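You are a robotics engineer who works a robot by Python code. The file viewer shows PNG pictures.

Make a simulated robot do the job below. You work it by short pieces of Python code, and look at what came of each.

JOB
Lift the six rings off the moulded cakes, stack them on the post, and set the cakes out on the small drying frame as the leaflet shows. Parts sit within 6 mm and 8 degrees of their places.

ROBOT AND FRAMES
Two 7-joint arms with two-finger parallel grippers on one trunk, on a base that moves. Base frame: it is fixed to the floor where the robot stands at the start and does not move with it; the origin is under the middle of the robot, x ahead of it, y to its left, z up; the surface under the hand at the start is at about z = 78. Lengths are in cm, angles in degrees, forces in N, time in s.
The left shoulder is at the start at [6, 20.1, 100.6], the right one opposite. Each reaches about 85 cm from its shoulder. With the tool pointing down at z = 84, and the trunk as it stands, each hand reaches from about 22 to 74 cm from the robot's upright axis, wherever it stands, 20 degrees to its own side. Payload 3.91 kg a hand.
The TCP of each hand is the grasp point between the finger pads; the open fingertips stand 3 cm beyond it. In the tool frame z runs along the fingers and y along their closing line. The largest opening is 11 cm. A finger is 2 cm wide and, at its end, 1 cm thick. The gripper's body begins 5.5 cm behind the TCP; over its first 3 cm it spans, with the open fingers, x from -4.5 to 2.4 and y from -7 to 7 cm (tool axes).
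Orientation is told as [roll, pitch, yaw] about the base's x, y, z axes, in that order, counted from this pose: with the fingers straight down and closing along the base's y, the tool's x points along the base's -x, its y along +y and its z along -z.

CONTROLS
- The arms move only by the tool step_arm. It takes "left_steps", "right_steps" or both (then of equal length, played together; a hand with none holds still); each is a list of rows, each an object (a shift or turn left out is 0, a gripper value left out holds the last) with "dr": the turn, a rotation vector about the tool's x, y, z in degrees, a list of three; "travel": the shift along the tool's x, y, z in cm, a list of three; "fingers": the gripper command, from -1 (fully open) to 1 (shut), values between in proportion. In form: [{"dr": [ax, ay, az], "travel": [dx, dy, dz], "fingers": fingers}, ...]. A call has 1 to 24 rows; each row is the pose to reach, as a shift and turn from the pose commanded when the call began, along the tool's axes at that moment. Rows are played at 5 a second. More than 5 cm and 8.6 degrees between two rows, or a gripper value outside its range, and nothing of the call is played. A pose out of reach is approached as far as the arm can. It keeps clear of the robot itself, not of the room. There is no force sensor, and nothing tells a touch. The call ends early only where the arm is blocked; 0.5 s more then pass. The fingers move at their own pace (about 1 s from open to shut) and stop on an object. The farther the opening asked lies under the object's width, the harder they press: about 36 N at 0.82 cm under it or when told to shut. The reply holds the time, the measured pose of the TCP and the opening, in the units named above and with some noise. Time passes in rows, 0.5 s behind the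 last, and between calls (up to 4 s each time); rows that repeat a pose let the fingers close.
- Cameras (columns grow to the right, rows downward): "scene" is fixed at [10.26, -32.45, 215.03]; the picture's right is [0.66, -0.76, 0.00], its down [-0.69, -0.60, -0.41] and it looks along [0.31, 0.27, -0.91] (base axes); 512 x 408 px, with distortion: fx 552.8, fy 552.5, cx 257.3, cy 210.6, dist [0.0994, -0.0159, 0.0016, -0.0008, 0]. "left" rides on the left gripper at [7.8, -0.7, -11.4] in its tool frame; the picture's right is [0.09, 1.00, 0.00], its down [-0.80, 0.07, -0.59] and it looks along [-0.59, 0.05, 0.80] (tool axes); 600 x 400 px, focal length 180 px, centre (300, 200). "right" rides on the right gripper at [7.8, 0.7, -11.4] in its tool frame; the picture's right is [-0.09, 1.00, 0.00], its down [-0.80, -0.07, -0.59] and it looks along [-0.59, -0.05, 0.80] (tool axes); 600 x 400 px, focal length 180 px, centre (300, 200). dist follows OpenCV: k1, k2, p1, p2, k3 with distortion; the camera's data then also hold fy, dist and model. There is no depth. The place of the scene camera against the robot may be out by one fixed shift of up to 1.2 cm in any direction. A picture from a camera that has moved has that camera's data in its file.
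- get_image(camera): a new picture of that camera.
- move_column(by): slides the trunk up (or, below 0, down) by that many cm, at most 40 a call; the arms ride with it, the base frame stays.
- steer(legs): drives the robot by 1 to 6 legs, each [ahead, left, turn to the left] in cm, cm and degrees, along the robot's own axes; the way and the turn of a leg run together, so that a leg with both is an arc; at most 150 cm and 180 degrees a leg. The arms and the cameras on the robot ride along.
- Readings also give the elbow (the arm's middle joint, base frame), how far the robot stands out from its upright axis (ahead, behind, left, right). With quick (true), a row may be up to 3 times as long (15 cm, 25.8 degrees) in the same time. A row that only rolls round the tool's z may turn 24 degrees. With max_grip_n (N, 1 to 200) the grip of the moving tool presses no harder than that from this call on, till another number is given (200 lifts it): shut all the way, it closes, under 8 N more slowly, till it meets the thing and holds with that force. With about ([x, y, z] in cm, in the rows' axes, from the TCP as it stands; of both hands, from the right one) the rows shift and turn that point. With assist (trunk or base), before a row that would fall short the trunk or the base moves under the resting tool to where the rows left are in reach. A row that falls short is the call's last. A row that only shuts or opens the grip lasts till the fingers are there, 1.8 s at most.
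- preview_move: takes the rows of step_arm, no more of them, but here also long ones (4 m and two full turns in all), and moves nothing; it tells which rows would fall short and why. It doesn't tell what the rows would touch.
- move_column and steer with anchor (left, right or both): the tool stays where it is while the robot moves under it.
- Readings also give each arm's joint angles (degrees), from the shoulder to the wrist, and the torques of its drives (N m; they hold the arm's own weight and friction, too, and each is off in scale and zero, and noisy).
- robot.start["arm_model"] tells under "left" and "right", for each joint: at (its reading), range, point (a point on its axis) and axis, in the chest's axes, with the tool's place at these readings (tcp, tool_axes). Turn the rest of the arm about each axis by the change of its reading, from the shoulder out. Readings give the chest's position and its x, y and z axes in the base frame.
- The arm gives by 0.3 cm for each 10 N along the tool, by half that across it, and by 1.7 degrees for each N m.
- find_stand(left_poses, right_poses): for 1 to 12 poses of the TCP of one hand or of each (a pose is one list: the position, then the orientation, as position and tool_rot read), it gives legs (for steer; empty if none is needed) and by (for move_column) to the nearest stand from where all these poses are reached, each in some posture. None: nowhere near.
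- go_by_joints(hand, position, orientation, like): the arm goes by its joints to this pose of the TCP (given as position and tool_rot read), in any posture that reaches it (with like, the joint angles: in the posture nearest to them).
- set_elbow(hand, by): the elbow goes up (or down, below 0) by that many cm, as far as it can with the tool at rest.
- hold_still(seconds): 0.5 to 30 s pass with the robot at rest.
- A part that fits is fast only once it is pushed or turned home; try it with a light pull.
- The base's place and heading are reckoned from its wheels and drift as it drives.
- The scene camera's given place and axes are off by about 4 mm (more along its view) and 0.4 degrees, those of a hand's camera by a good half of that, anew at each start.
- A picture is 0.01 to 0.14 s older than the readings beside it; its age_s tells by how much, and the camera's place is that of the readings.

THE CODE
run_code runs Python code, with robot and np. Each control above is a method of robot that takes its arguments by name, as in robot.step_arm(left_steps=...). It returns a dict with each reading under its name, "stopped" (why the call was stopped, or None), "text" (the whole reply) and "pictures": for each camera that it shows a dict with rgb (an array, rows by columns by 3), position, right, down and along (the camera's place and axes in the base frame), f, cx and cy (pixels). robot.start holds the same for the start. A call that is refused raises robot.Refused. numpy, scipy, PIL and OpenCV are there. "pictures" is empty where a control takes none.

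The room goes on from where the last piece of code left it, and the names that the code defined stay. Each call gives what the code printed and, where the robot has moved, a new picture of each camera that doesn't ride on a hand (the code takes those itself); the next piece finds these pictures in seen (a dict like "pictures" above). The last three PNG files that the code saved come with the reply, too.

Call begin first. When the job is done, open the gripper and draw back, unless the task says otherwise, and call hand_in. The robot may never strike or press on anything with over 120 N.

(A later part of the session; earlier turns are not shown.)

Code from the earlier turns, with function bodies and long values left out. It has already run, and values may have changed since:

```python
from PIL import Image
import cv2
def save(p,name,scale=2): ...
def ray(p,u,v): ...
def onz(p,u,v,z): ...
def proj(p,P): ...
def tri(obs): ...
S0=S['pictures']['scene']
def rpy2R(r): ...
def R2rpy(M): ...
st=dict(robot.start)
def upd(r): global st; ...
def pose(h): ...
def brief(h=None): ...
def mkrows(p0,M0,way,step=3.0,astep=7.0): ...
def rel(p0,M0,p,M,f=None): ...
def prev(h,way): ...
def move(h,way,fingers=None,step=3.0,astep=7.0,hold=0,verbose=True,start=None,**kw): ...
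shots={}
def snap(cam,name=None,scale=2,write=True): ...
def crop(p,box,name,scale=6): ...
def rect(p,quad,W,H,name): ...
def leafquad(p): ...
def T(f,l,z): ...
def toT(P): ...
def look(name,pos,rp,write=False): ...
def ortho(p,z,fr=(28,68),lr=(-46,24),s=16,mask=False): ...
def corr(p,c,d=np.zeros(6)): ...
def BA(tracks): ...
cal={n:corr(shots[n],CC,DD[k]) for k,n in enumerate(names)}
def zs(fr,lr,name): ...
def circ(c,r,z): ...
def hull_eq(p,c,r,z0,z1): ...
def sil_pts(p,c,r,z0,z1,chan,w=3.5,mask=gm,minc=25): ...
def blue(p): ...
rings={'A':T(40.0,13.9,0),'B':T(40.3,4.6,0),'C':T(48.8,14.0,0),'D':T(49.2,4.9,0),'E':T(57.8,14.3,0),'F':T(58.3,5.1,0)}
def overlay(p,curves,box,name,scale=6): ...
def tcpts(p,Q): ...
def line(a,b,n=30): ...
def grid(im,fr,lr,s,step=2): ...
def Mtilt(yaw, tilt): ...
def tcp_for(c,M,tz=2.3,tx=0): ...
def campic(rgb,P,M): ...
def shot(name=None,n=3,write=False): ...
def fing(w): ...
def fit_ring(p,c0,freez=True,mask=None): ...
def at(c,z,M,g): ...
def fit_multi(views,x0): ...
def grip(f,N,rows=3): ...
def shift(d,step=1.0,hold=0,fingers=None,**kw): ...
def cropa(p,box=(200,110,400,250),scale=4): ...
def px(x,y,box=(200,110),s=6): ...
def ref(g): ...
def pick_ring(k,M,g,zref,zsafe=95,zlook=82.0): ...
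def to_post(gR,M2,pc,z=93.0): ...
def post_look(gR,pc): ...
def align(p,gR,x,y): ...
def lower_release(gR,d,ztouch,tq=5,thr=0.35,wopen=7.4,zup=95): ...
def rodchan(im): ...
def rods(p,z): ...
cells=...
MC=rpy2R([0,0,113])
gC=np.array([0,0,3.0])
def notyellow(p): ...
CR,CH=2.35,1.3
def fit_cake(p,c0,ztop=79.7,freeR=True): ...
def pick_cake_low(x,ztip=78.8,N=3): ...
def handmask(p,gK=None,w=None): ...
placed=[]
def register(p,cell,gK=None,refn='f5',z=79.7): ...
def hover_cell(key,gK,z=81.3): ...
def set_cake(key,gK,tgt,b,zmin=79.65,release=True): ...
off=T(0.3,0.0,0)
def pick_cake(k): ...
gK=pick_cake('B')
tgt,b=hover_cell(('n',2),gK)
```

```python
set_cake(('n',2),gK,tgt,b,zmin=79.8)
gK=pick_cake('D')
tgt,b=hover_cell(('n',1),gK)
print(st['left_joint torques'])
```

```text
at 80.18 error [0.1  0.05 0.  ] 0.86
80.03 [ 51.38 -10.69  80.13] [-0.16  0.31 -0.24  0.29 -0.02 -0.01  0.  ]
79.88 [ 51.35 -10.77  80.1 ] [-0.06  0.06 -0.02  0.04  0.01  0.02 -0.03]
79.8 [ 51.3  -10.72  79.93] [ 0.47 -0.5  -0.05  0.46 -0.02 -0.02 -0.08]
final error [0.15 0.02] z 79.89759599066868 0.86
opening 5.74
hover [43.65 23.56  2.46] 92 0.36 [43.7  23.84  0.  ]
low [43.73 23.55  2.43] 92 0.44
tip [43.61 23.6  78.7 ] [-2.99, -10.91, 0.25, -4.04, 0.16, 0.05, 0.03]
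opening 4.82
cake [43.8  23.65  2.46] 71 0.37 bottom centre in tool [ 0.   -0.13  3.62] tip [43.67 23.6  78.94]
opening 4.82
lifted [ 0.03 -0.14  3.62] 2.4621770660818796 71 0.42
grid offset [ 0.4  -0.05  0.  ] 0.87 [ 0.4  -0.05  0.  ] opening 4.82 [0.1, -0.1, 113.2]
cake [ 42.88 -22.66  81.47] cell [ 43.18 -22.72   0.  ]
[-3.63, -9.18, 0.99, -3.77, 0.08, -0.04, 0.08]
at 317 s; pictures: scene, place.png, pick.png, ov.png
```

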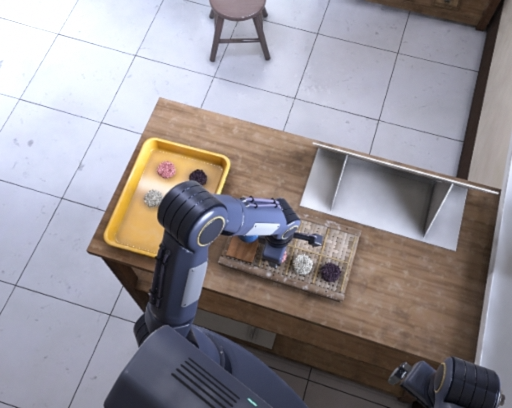

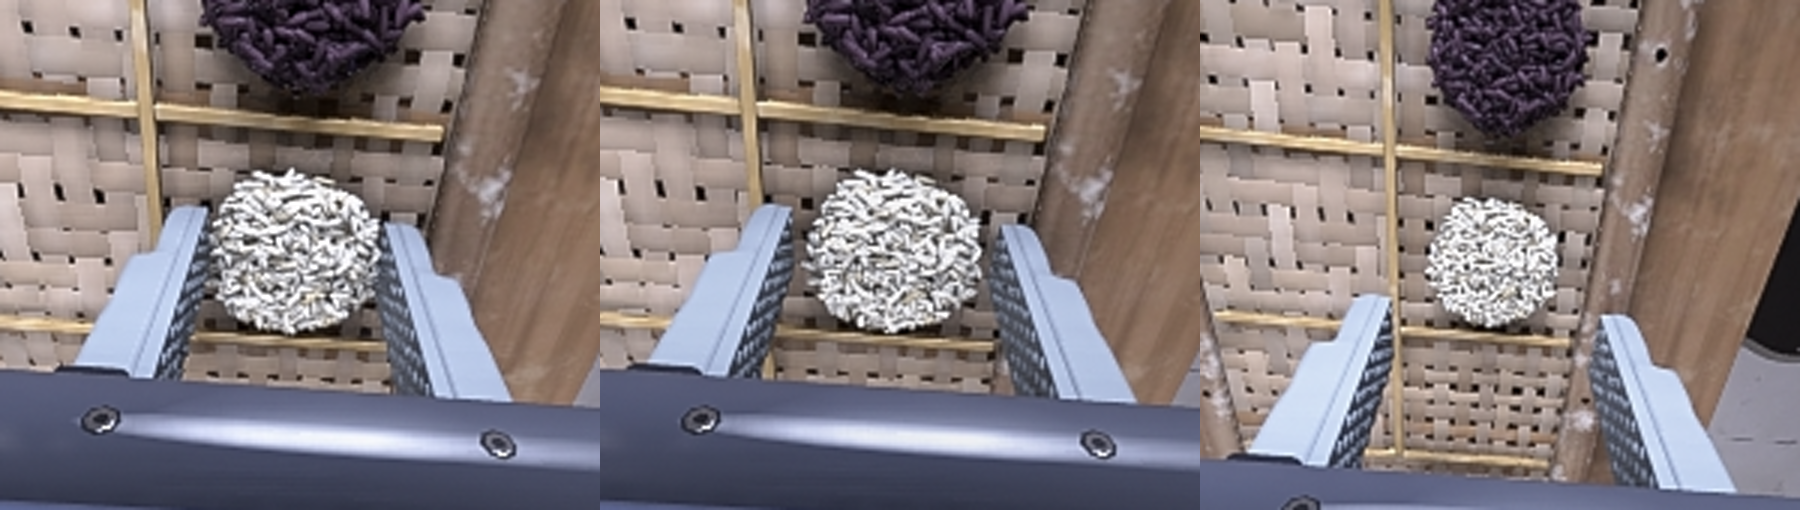

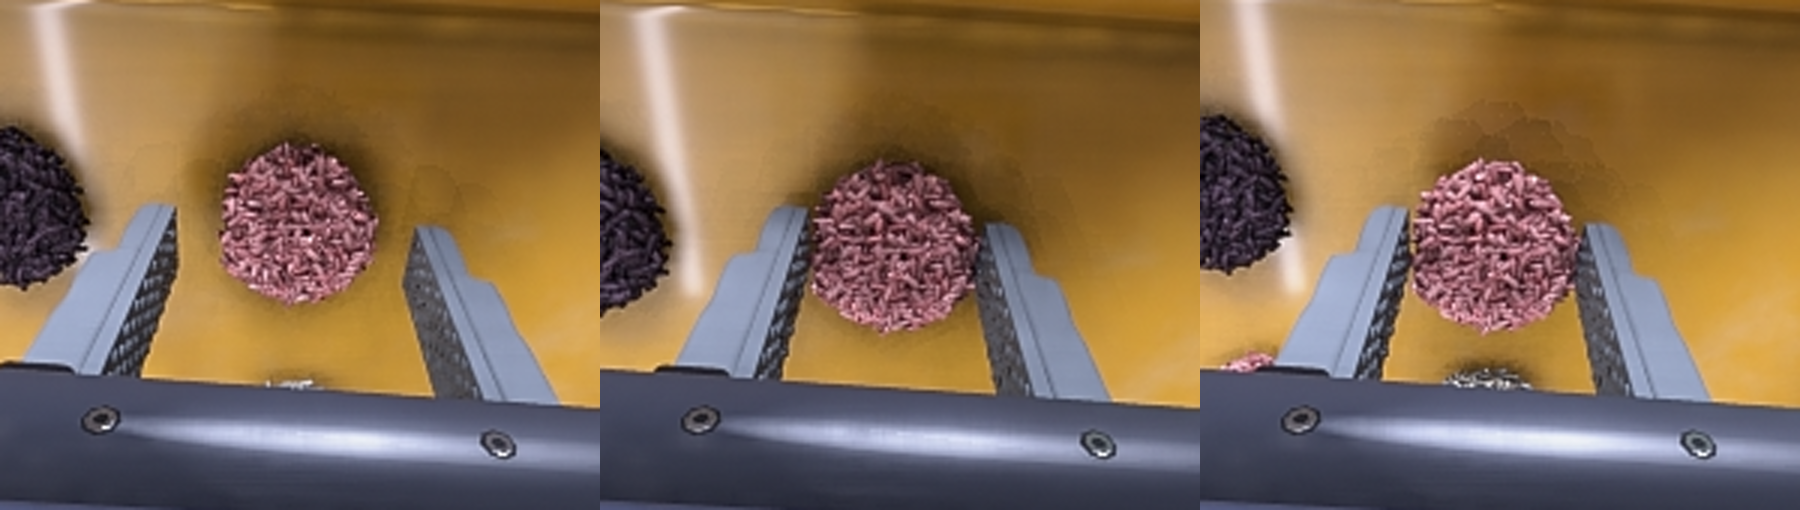

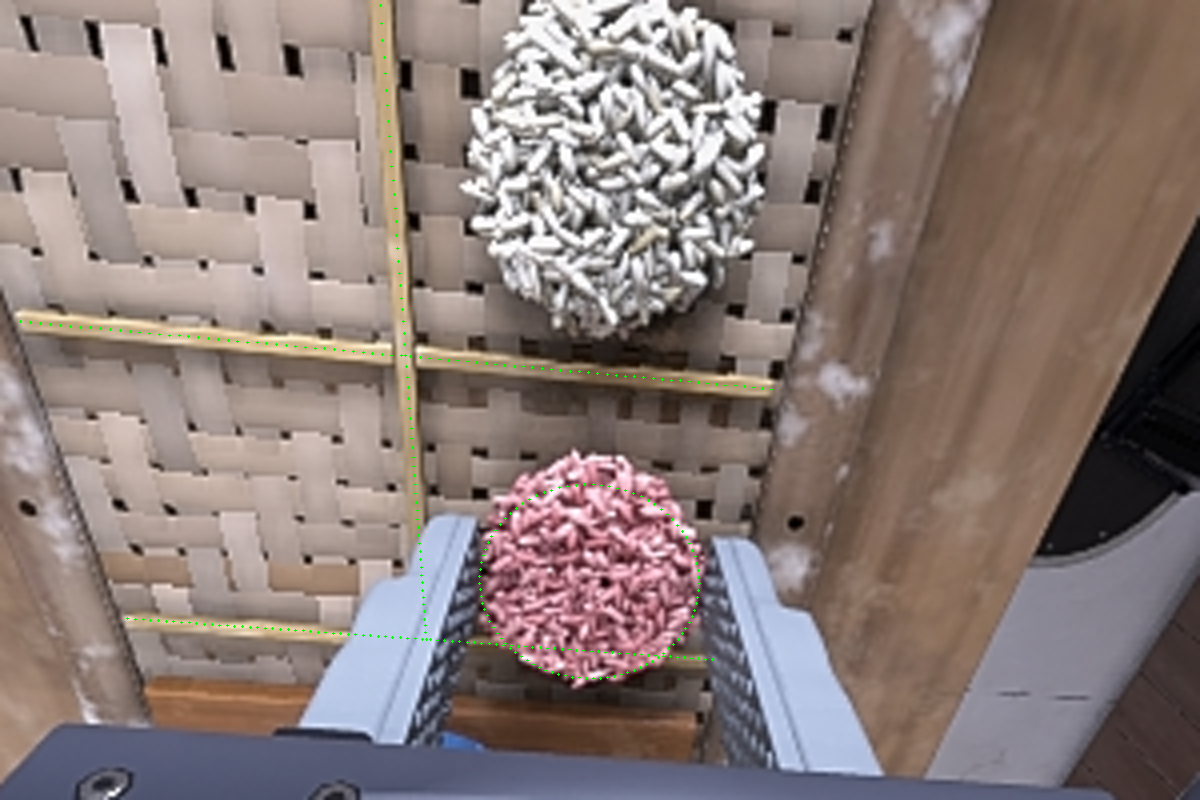

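```python
set_cake(('n',1),gK,tgt,b,zmin=79.75)
print('gusset foot',toT(onz(S0,995/3,635/3,78.3)),'base corner',toT(onz(S0,900/3,618/3,78.3)))
gK=pick_cake('C')
tgt,b=hover_cell(('f',3),gK)
print(st['left_joint torques'])
```

```text
at 80.24 error [0.04 0.02 0.  ] 0.83
80.09 [48.42 -4.01 80.11] [ 0.06  0.    0.05 -0.09  0.06  0.   -0.03]
79.94 [48.46 -3.93 79.94] [ 0.11  0.05 -0.02 -0.01  0.02  0.1  -0.03]
79.79 [48.5  -3.92 79.69] [-0.42 -0.72 -0.38  0.76 -0.08 -0.03  0.04]
79.75 [48.5  -3.93 79.68] [-0.51  0.   -0.37  1.37 -0.04  0.04  0.06]
final error [-0.01  0.02] z 79.82538803396136 0.81
opening 5.71
gusset foot [ 60.9  -34.26  78.3 ] base corner [ 59.88 -25.66  78.3 ]
hover [39.63 31.99  2.5 ] 92 0.35 [39.69 32.2   0.  ]
low [39.65 31.98  2.48] 92 0.45
tip [39.83 31.87 78.74] [-2.79, -12.79, -0.6, -4.44, 0.17, -0.06, 0.03]
opening 4.8
cake [39.94 32.13  2.48] 68 0.59 bottom centre in tool [-0.24 -0.13  3.4 ] tip [39.92 31.86 78.72]
opening 4.8
lifted [-0.23 -0.12  3.4 ] 2.4636318035739873 69 0.65
grid offset [0.2 0.3 0. ] 0.74 [0.2  0.35 0.  ] opening 4.8 [0.1, 0.3, 113.2]
cake [ 51.07 -37.13  81.17] cell [ 51.04 -36.9    0.  ]
[-5.25, -15.1, 0.28, -5.06, 0.09, -0.04, 0.06]
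at 350 s; pictures: scene, place.png, pick.png, ov.png
```

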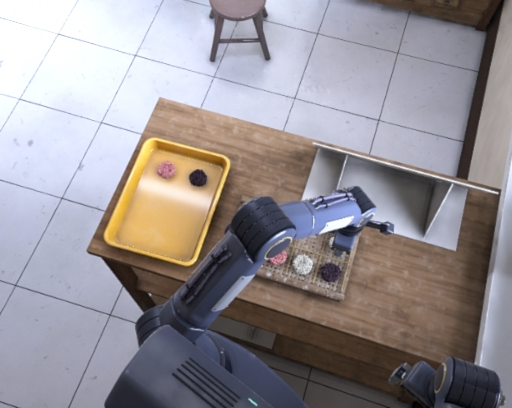

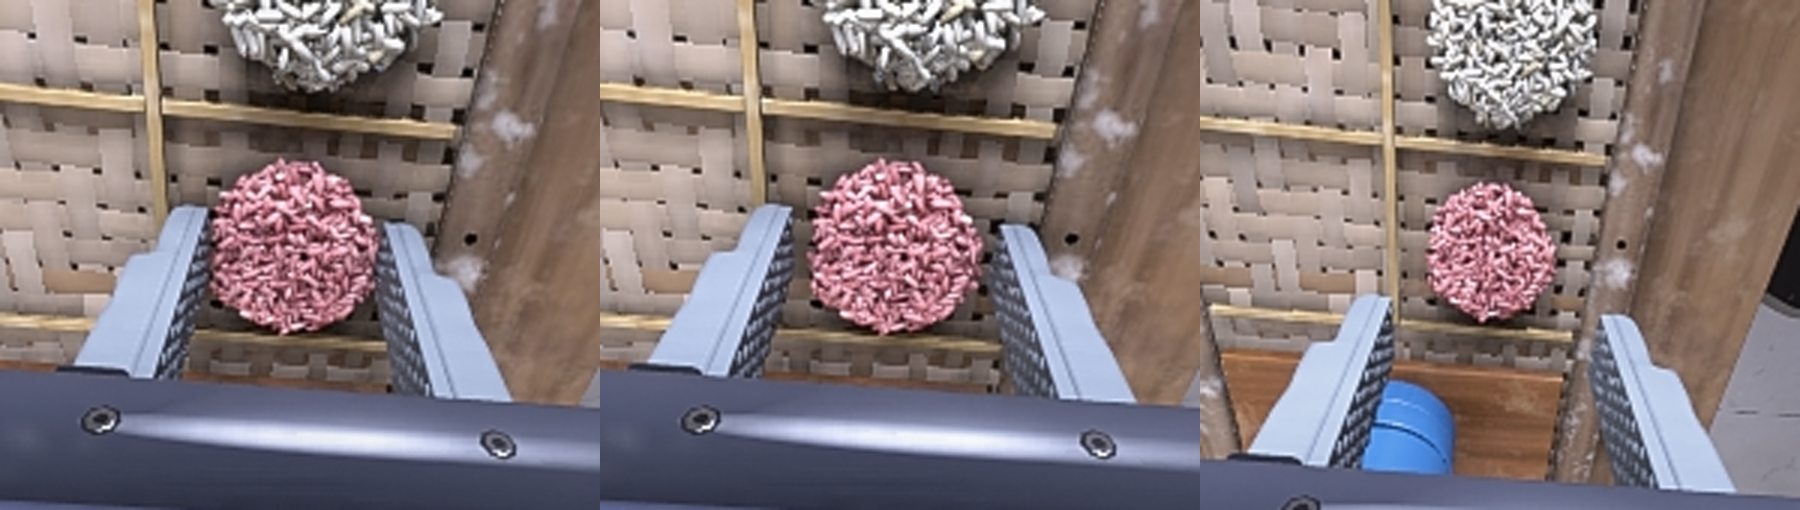

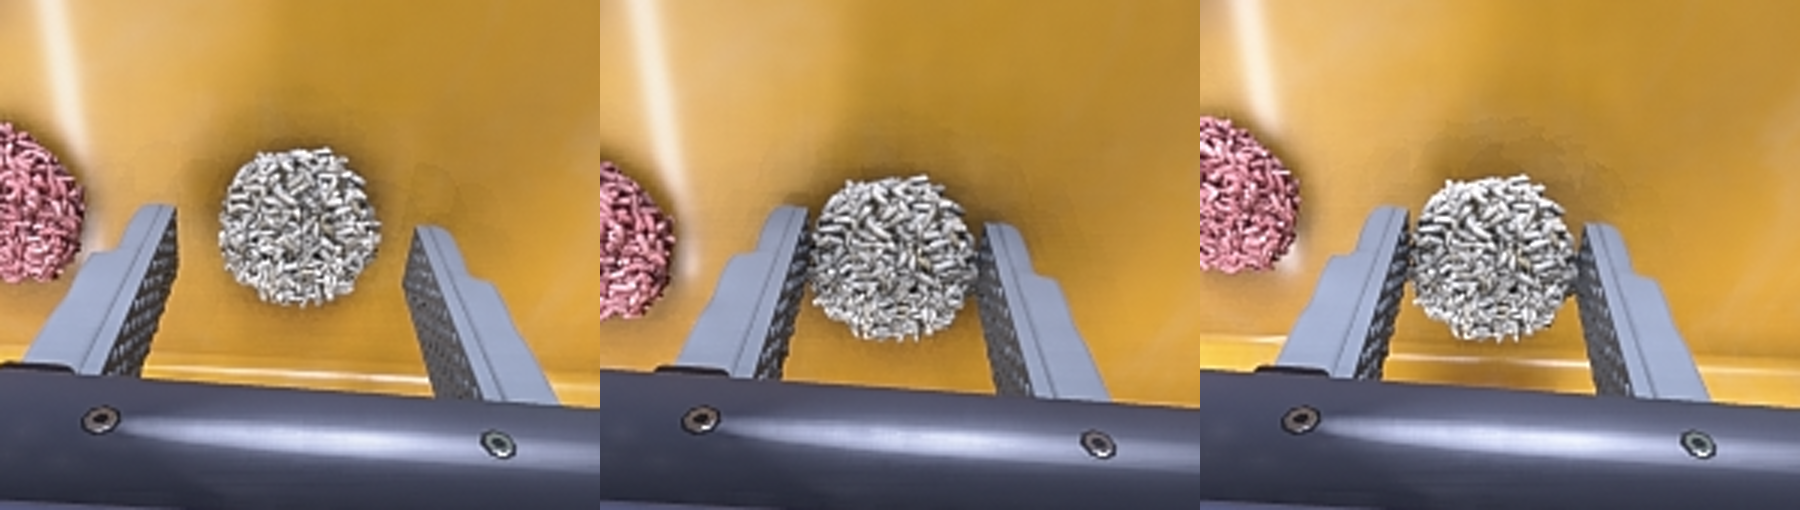

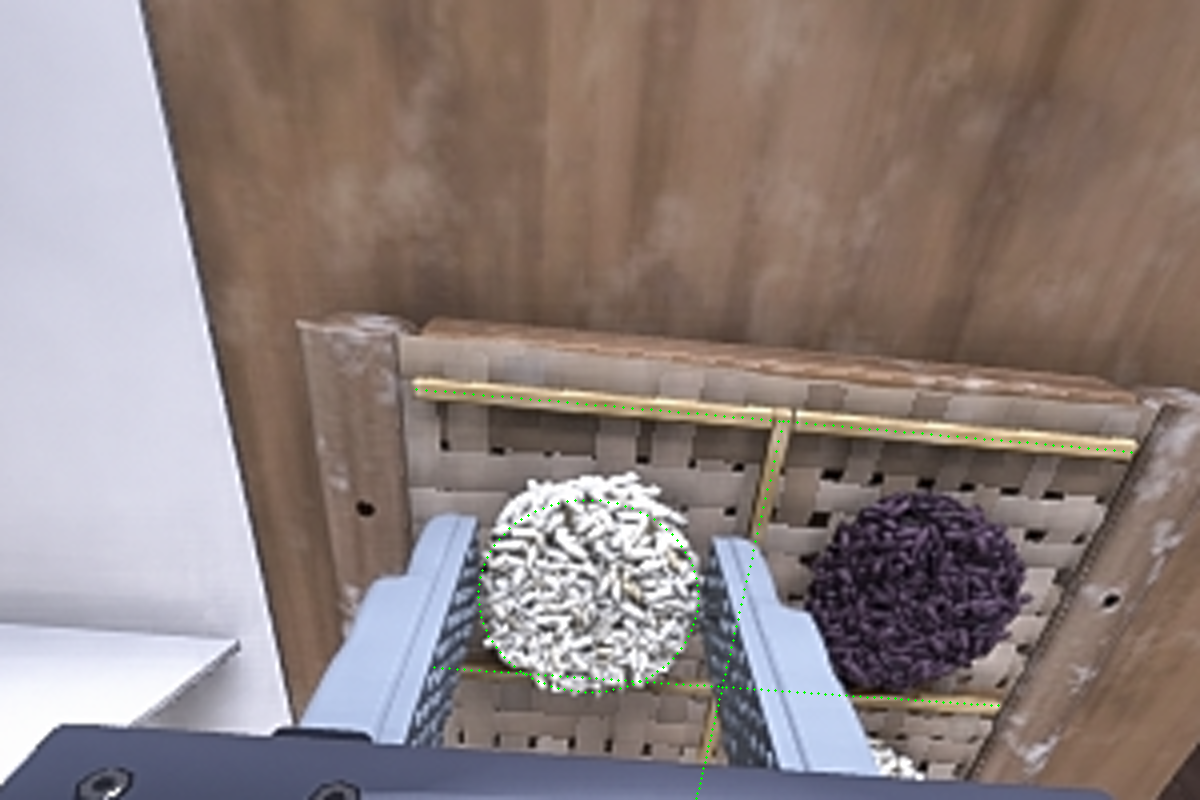

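```python
set_cake(('f',3),gK,tgt,b,zmin=79.8)
gK=pick_cake('E')
tgt,b=hover_cell(('f',2),gK)
print(st['left_joint torques'])
```

```text
at 80.18 error [-0.09  0.06  0.  ] 0.7
80.03 [ 61.53 -14.1   79.97] [ 0.44  0.71 -0.07 -0.18 -0.04 -0.08 -0.07]
79.88 [ 61.38 -14.07  79.93] [ 0.5   0.7  -0.03 -0.26 -0.03 -0.07 -0.07]
79.8 [ 61.46 -14.2   79.94] [ 0.42  1.15  0.06 -0.19  0.02  0.03  0.  ]
final error [-0.12  0.15] z 79.88646194769392 0.69
opening 5.7
hover [48.07 35.65  2.47] 92 0.58 [48.01 36.03  0.  ]
low [48.15 35.66  2.48] 92 0.57
tip [48.08 35.43 78.74] [-3.6, -15.41, -0.52, -5.33, 0.16, -0.09, 0.05]
opening 4.79
cake [48.16 35.65  2.43] 71 0.52 bottom centre in tool [-0.12 -0.09  3.45] tip [48.12 35.51 78.77]
opening 4.79
lifted [-0.11 -0.08  3.45] 2.420495636168654 72 0.52
grid offset [0.25 0.05 0.  ] 0.85 [0.2  0.05 0.  ] opening 4.79 [-0.1, 0.1, 113.2]
cake [ 50.82 -29.81  81.22] cell [ 51.03 -29.85   0.  ]
[-4.86, -13.4, 0.5, -4.85, 0.09, -0.03, 0.07]
at 383 s; pictures: scene, place.png, pick.png, ov.png
```

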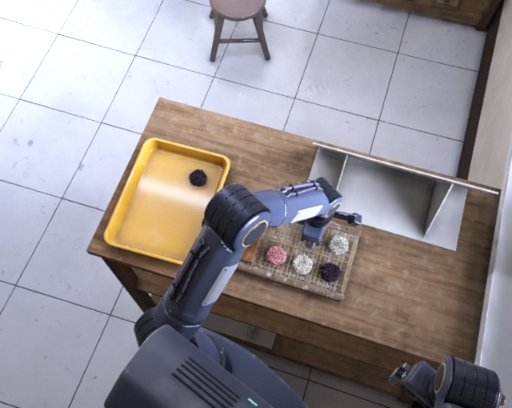

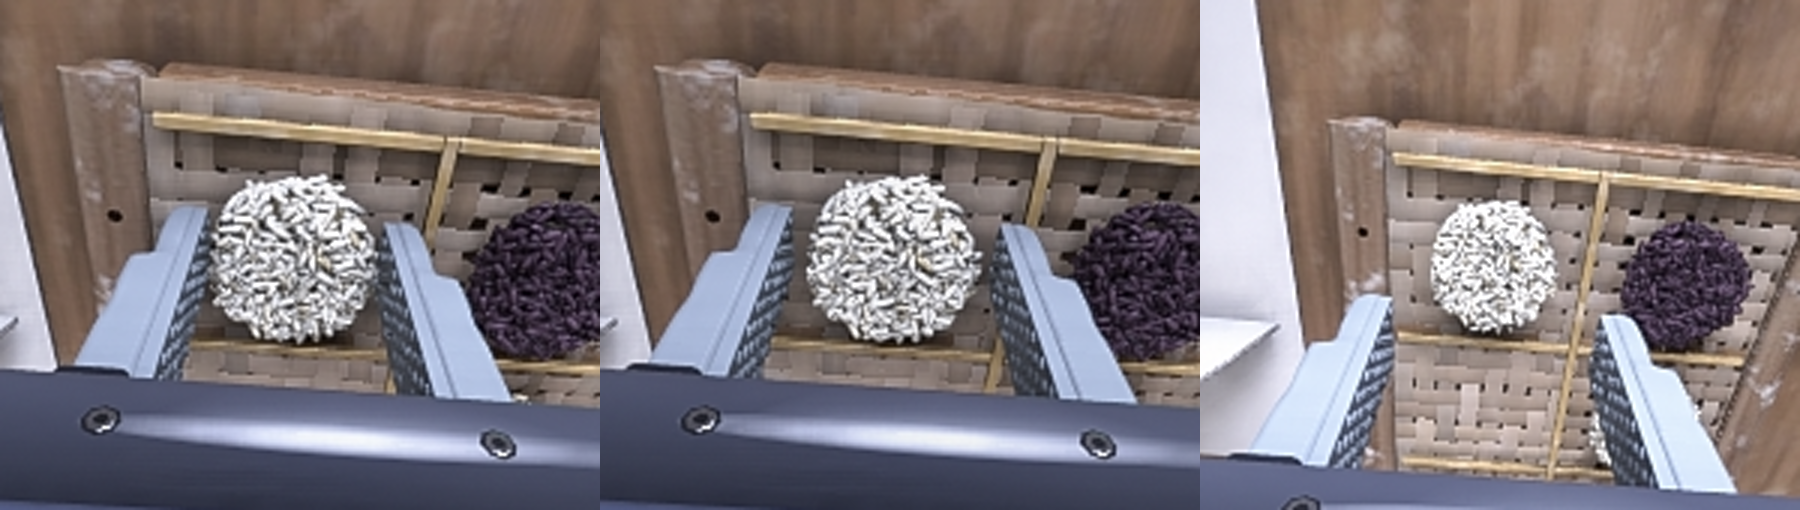

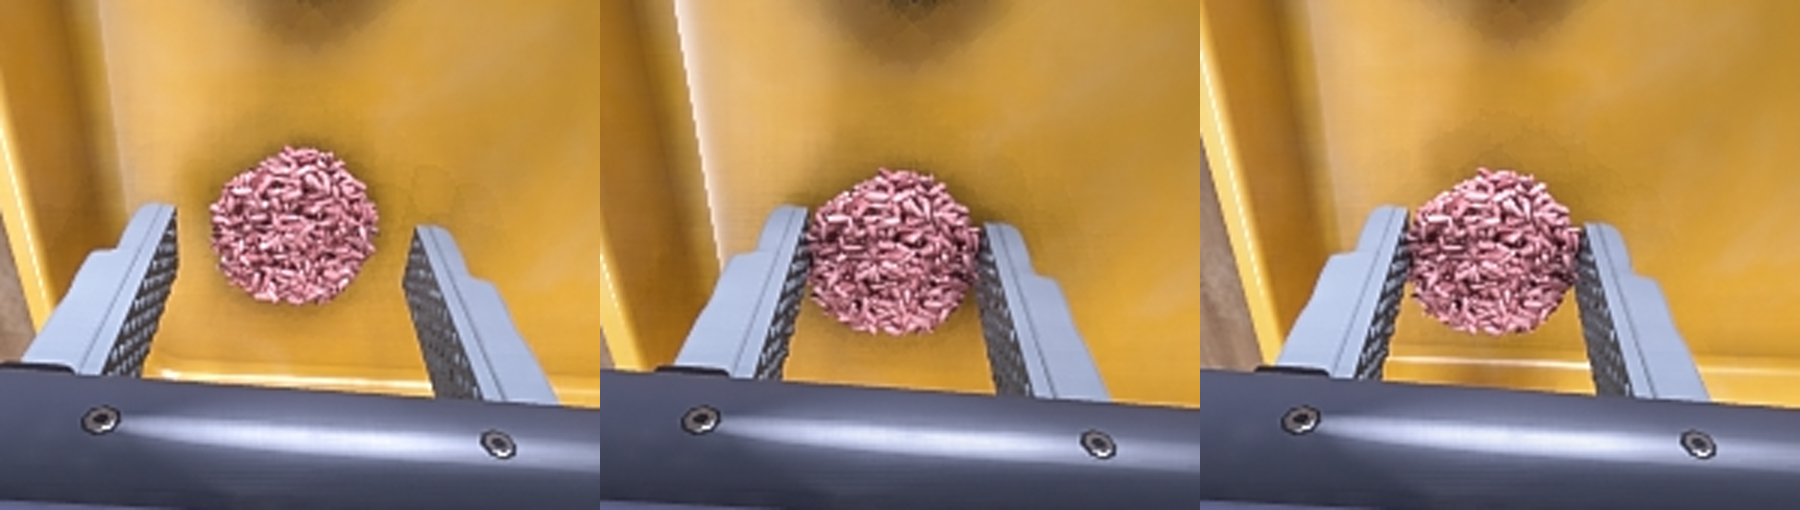

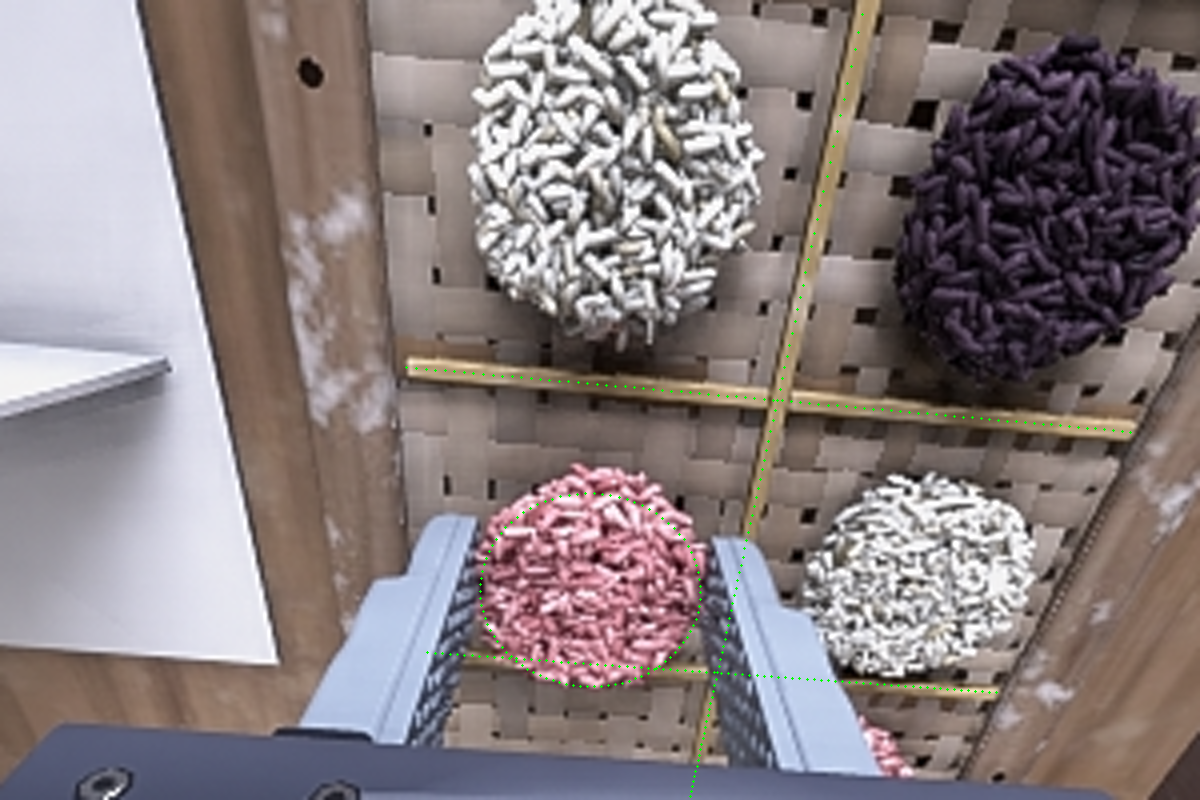

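```python
set_cake(('f',2),gK,tgt,b,zmin=79.8)
gK=pick_cake('F')
tgt,b=hover_cell(('f',1),gK)
print(st['left_joint torques'])
```

```text
at 80.3 error [-0.05 -0.03  0.  ] 0.81
80.15 [58.61 -7.45 80.29] [-0.02 -0.14 -0.04  0.05 -0.03  0.08  0.06]
80.0 [58.57 -7.47 80.12] [-0.63 -0.81 -0.41  0.58 -0.12 -0.06  0.1 ]
79.85 [58.54 -7.55 80.1 ] [-0.01 -0.11 -0.06  0.06 -0.04  0.07  0.07]
79.8 [58.64 -7.59 79.94] [-0.53 -0.46 -0.36  0.9  -0.1  -0.03  0.11]
final error [-0.09  0.09] z 79.93227719621065 0.81
opening 5.73
hover [52.08 27.28  2.34] 92 0.69 [52.11 27.63  0.  ]
low [52.17 27.13  2.33] 92 0.79
tip [52.08 27.18 78.74] [-4.08, -14.32, -0.08, -5.11, 0.14, 0.06, 0.08]
opening 4.78
cake [52.21 27.15  2.32] 74 0.69 bottom centre in tool [ 0.02 -0.03  3.47] tip [52.18 27.16 78.79]
opening 4.78
lifted [ 0.05 -0.02  3.47] 2.3186884312687837 76 0.59
grid offset [0.1  0.05 0.  ] 0.78 [0.05 0.05 0.  ] opening 4.78 [0.1, 0.0, 112.9]
cake [ 50.61 -22.42  81.53] cell [ 50.82 -22.56   0.  ]
[-5.04, -11.2, 0.54, -4.75, 0.02, -0.02, 0.1]
at 411 s; pictures: scene, place.png, pick.png, ov.png
```

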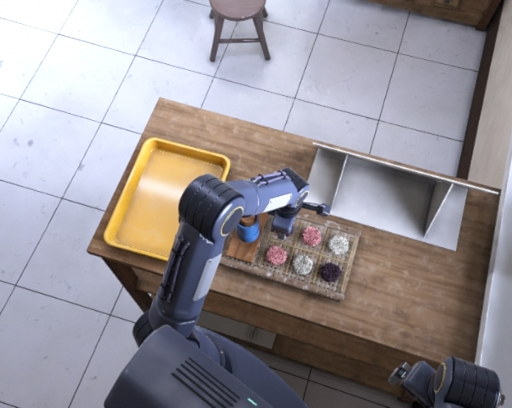

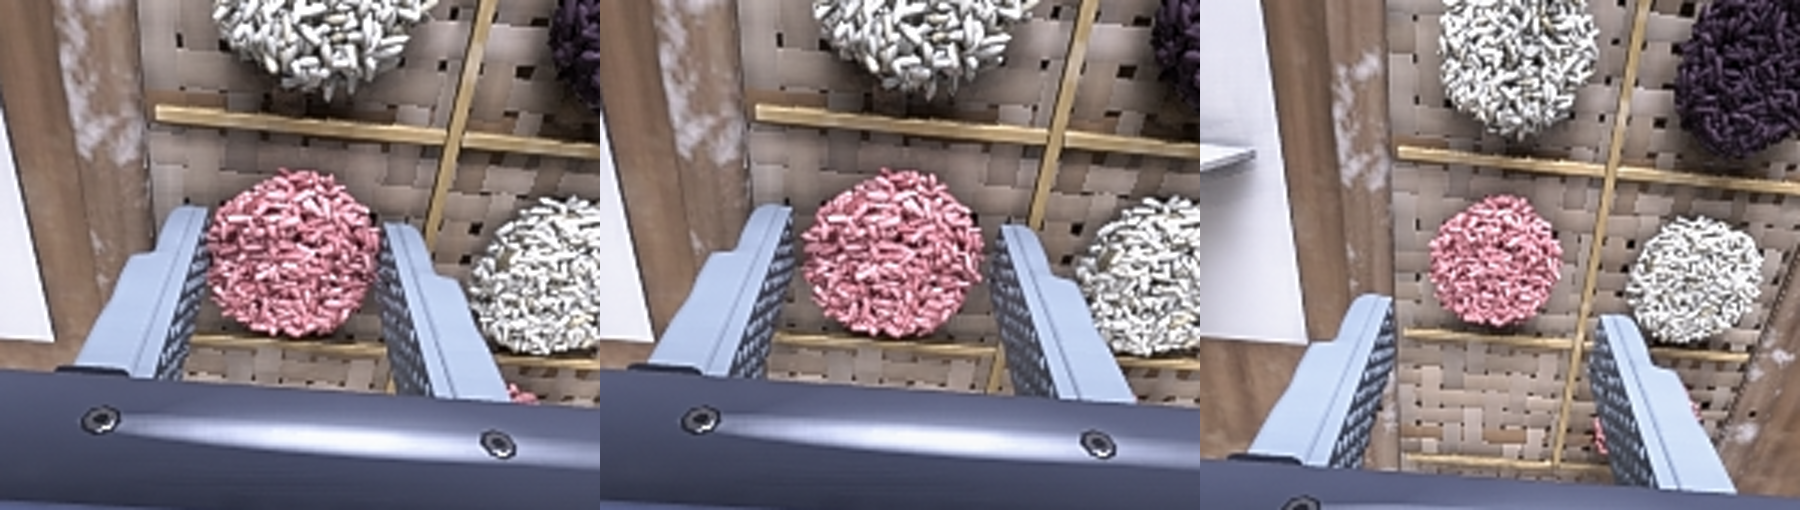

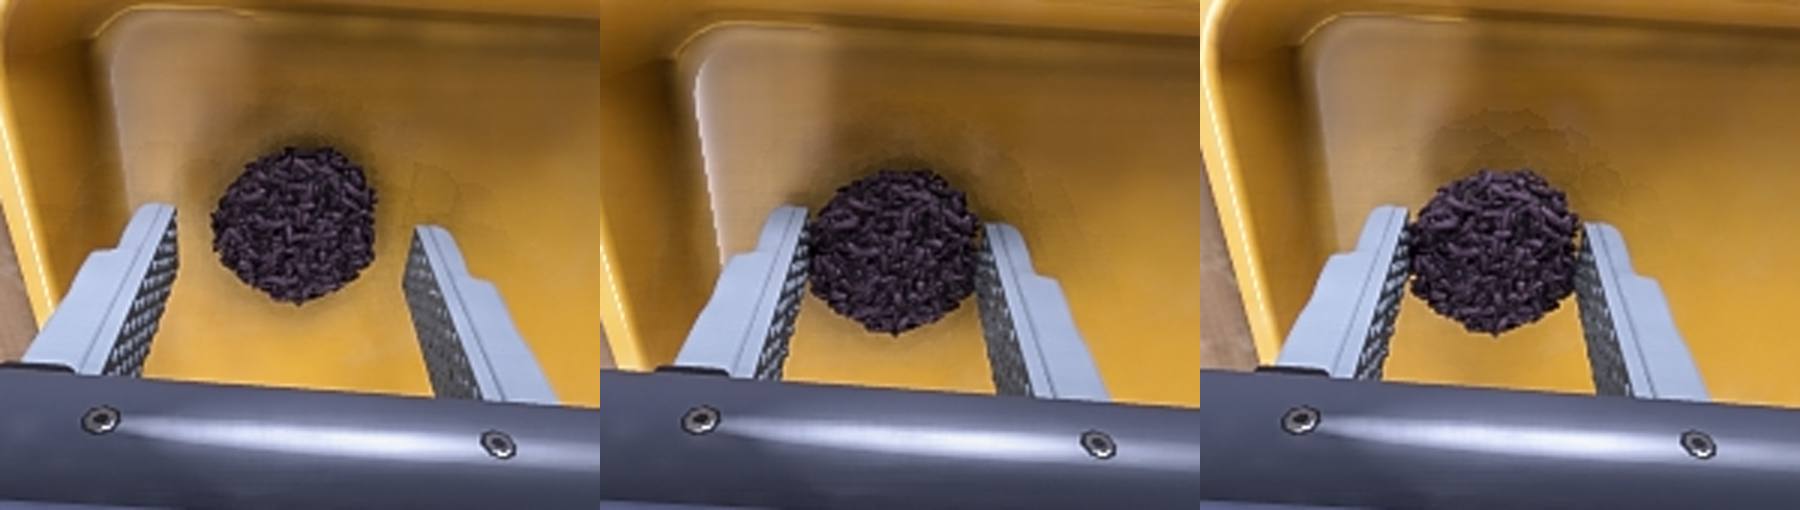

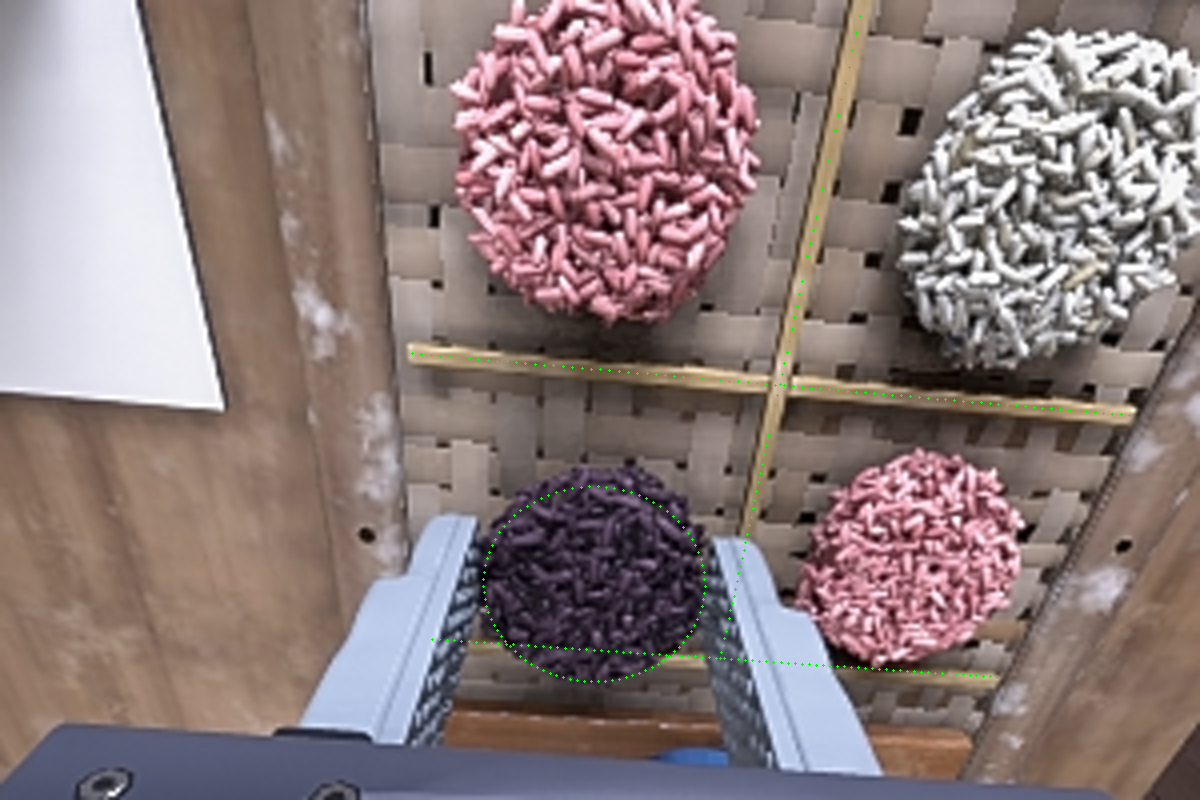

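```python
set_cake(('f',1),gK,tgt,b,zmin=79.8)
b=ref(gC);M23=rpy2R([0,0,23])
move('left',[(at(b,96,MC,gC),MC),(T(48,-30,99),rpy2R([0,0,70])),(T(48,-30,99),M23)],verbose=False)
move('left',[(T(50,-30,96),Mtilt(23,20))],fingers=-1,hold=3)
upd(robot.hold_still(seconds=0.5))
p=shot('fin',write=False)
d,q=register(p,cells['n',2],None,'g1');print('offset',toT(d),q)
cv=[circ(c+d,2.42,81.0) for c in cells.values()]+[circ(c+d,0.05,81.0) for c in cells.values()]
cv+=[line(T(46.72+(-19-ll)*0.008-7.97,ll,79.87)+d,T(46.72+(-19-ll)*0.008+7.97,ll+0.12,79.87)+d,80) for ll in (-19.06,-26.34,-33.64,-40.94)]+[line(T(46.72,-19,79.87)+d,T(46.9,-40.88,79.87)+d,100)]
overlay(p,cv,(190,70,500,240),'ov.png',5)
im=ortho(p,80.9,(35,58),(-44,-4),30)[::-1,::-1]
ab=np.array(Image.open('above.png'))[340:940,80:1000]
ab=cv2.resize(ab,(int(920*690/600),690))
Image.fromarray(np.hstack([im[:690],ab])).resize((1700,int(690*1700/(im.shape[1]+ab.shape[1])))).save('cmp.png')
```

```text
at 80.21 error [-0.04  0.11  0.  ] 0.74
80.06 [55.66 -1.11 79.92] [-0.64 -0.81 -0.46  0.13 -0.12  0.    0.07]
79.91 [55.71 -0.97 79.81] [-0.6  -0.03 -0.39  0.93 -0.08  0.12  0.08]
79.8 [55.72 -0.99 79.77] [-0.71  0.83  0.19  1.12  0.12 -0.05  0.06]
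final error [-0.05  0.14] z 79.87944155788627 0.75
opening 5.76
left [57.74, -8.07, 96.06] [-0.1, 20.2, 23.0] open 10.99 q [-9.5, 41.0, -2.3, 73.4, -7.2, 85.6, 35.3] elb [35.69, 2.59, 126.24]
t 423.3 base [7.8, -23.42, 0.1] trunk [-45.5, 13.5] stopped None
offset [-0.05 -0.05  0.  ] 0.85
at 424 s; pictures: scene, place.png, ov.png, cmp.png
```

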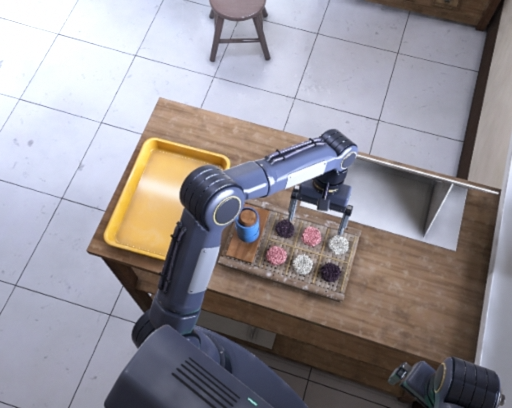

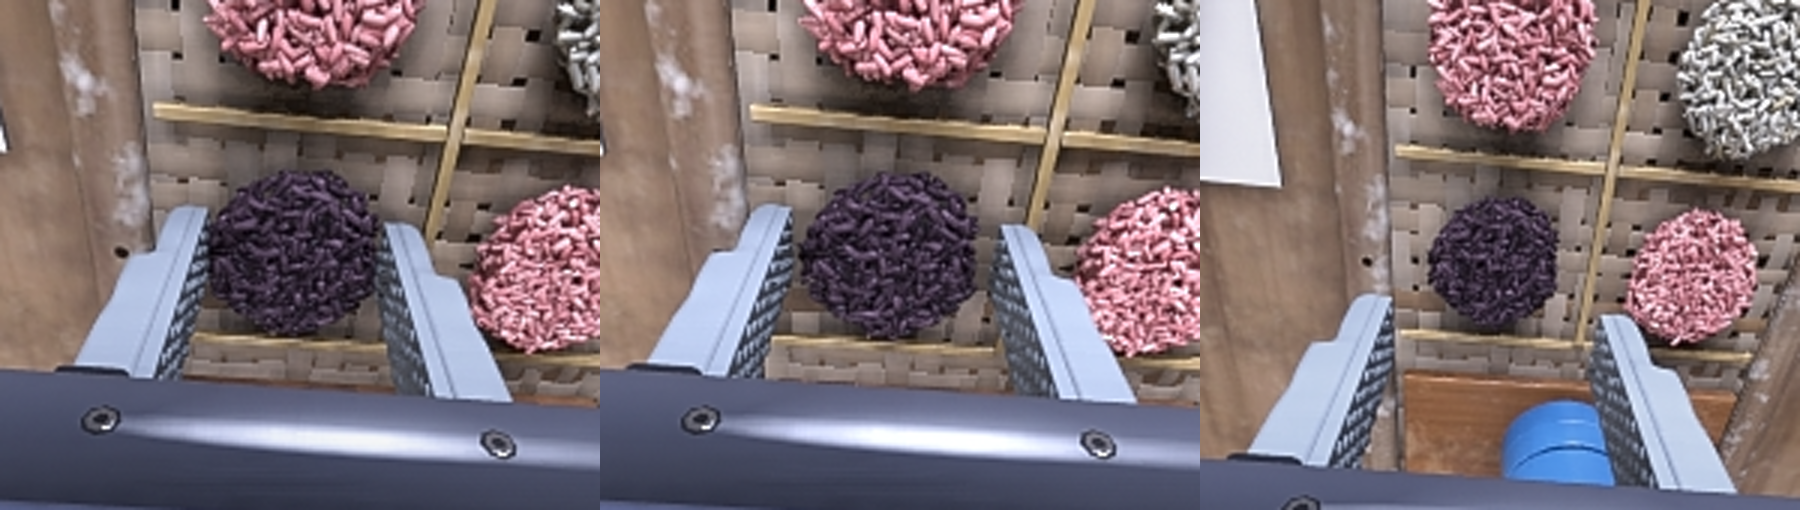

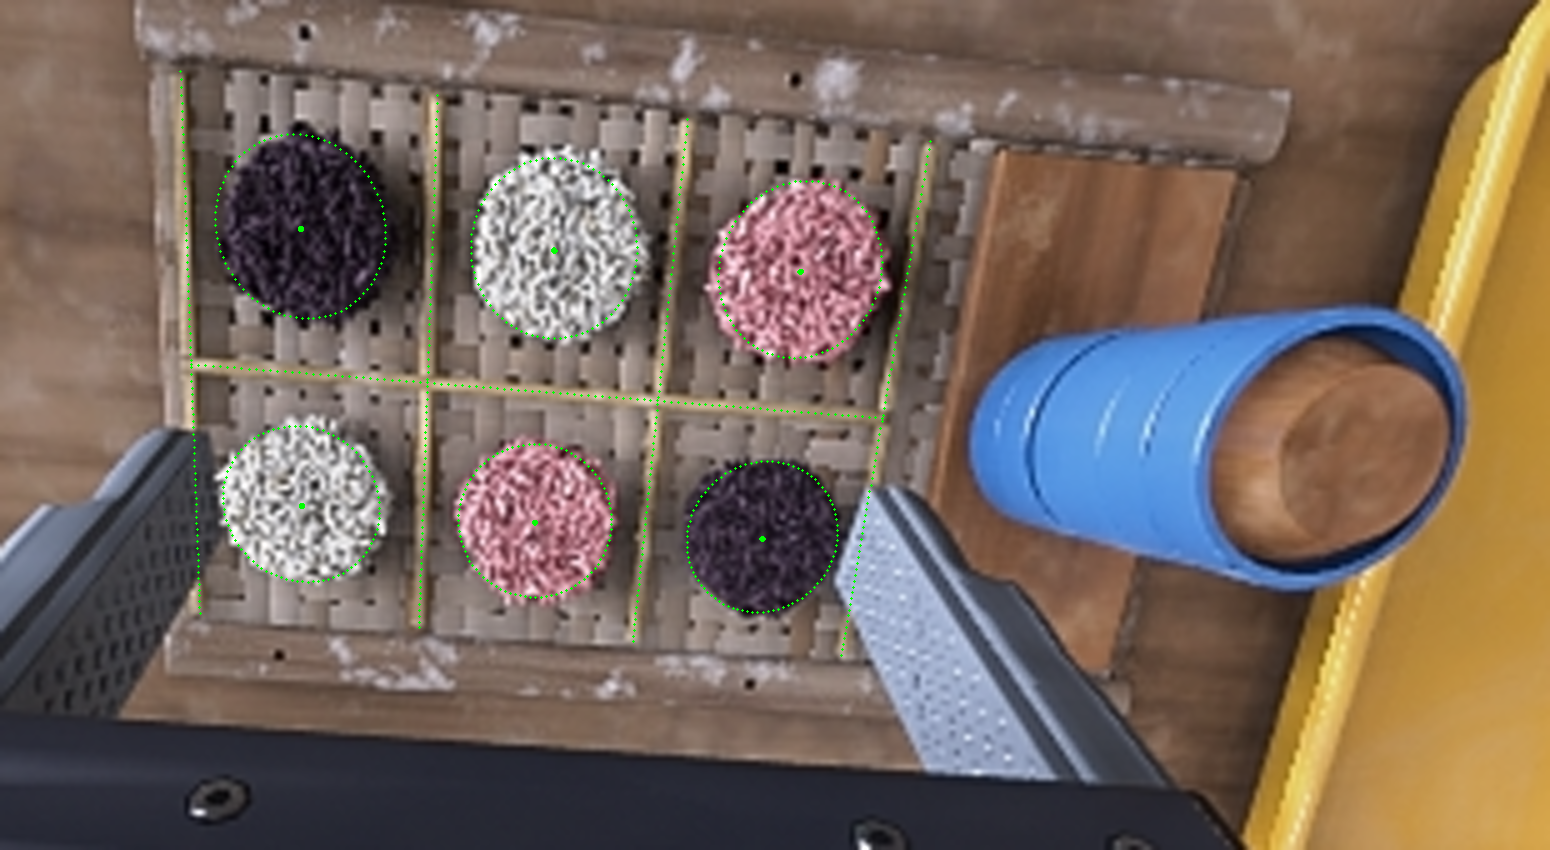

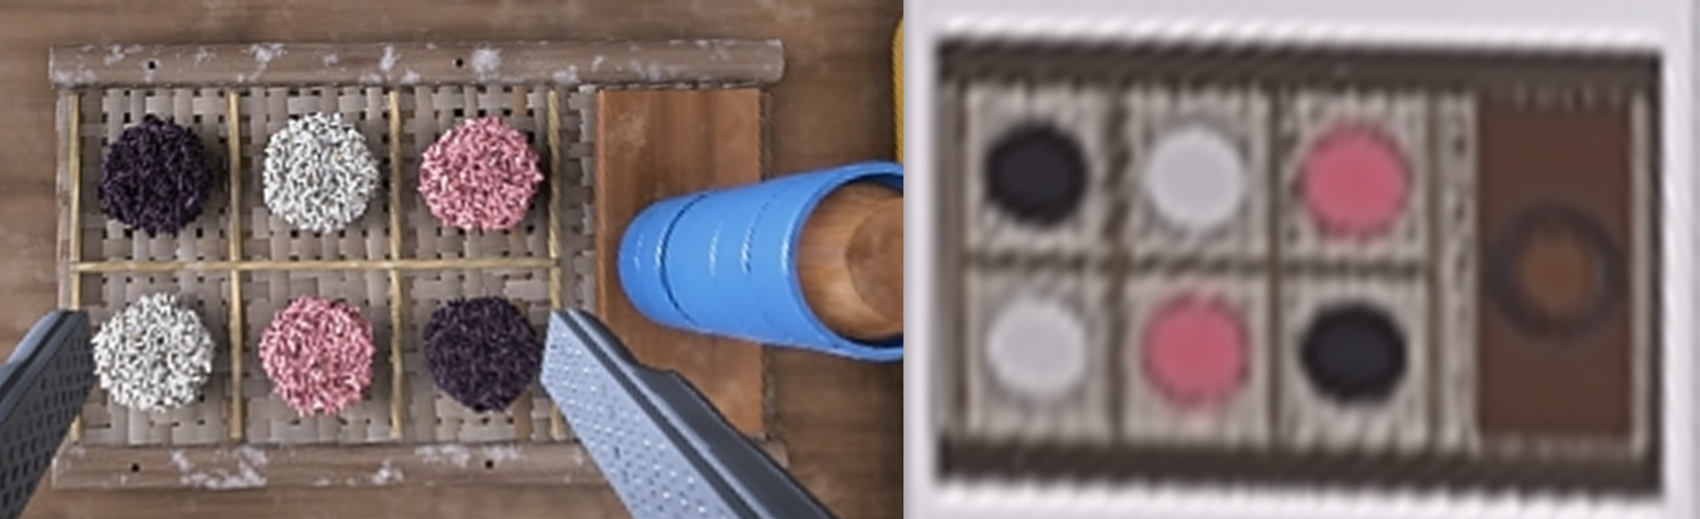

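```python
move('left',[(T(44,-28,104),rpy2R([0,0,23])),((36,16,108),rpy2R([0,0,0])),((32,30,108),rpy2R([0,0,0]))],fingers=-1)
upd(robot.hold_still(seconds=2));brief()
q=snap('scene','s2',write=False)
a=shots['s1']['rgb'][120:320,80:512];b=q['rgb'][120:320,80:512]
Image.fromarray(cv2.resize(np.vstack([a,b]).astype(np.uint8),None,fx=3,fy=3,interpolation=cv2.INTER_CUBIC)).save('final.png')
```

```text
left [31.93, 29.92, 107.82] [-0.3, 0.0, 0.1] open 10.99 q [2.5, -7.1, -41.8, 89.0, -18.8, 82.3, -44.4] elb [9.61, 8.27, 132.59]
t 428.6 base [7.81, -23.42, 0.1] trunk [-45.5, 13.5] stopped None
left [31.93, 29.93, 107.82] [-0.3, 0.0, 0.1] open 10.99 q [2.5, -7.1, -41.9, 88.9, -18.8, 82.3, -44.4] elb [9.61, 8.27, 132.59]
right [35.92, -47.12, 112.59] [-0.1, 0.1, 0.1] open 11.0 q [-34.3, -14.2, -12.2, 106.4, -21.5, 95.3, 22.1] elb [7.11, -58.76, 130.06]
t 430.6 base [7.81, -23.42, 0.1] trunk [-45.5, 13.5] stopped None
at 431 s; pictures: scene, final.png
```

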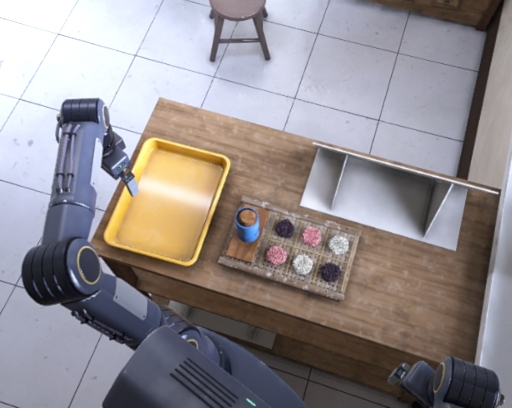

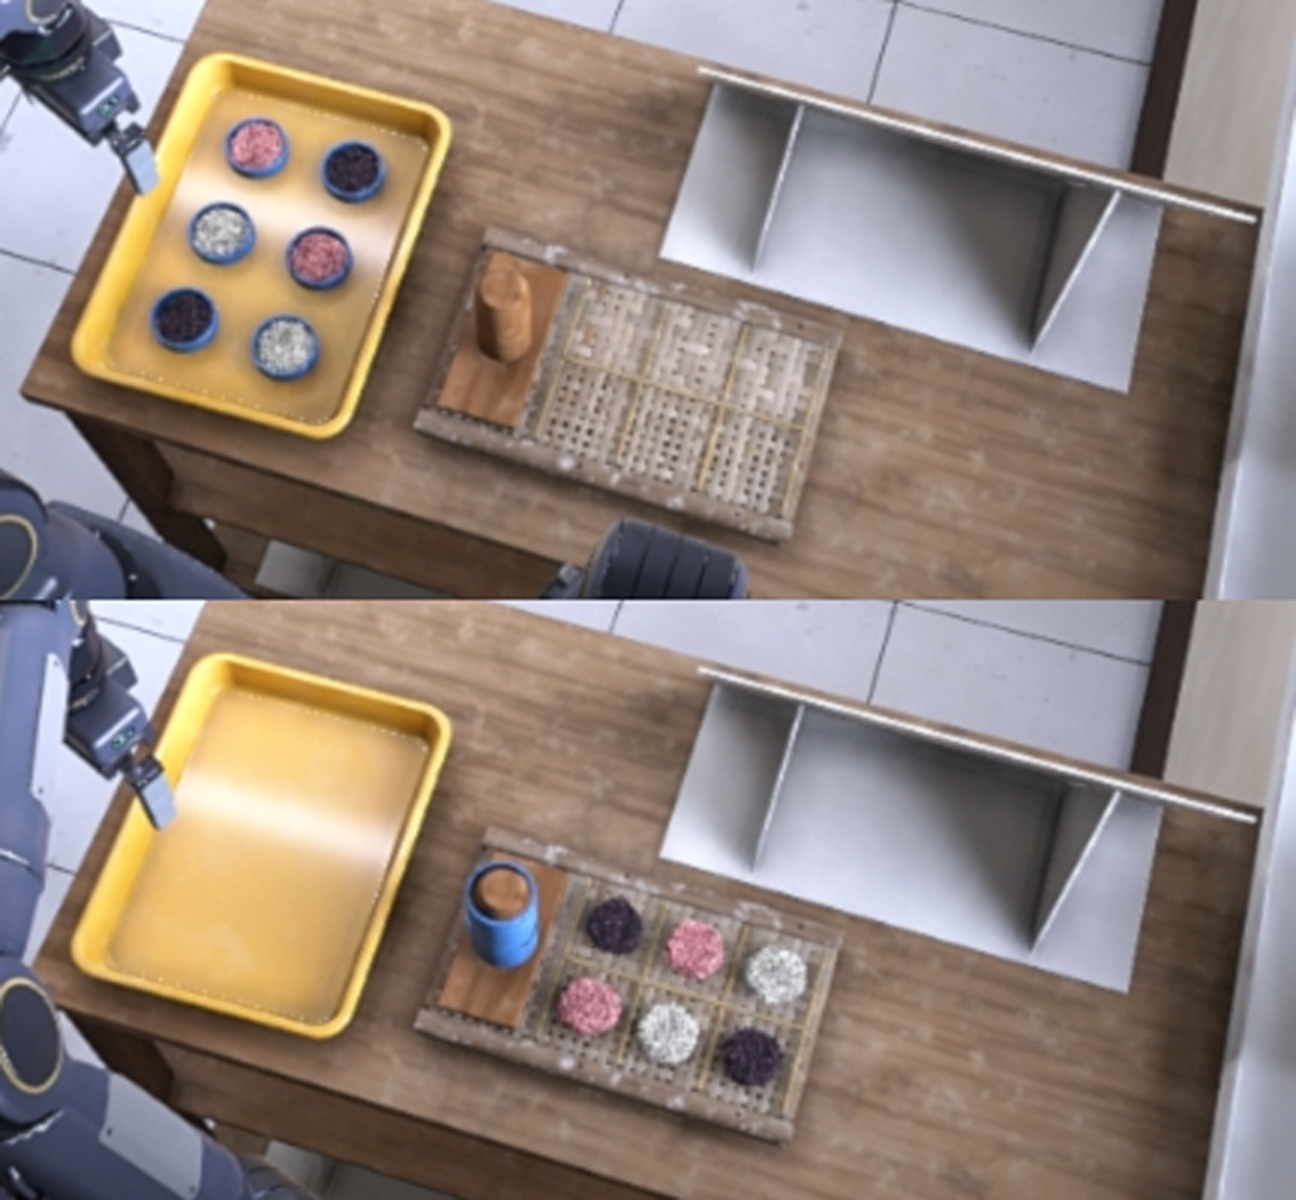

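Request:
hand_in()

```text
Handed in.
```

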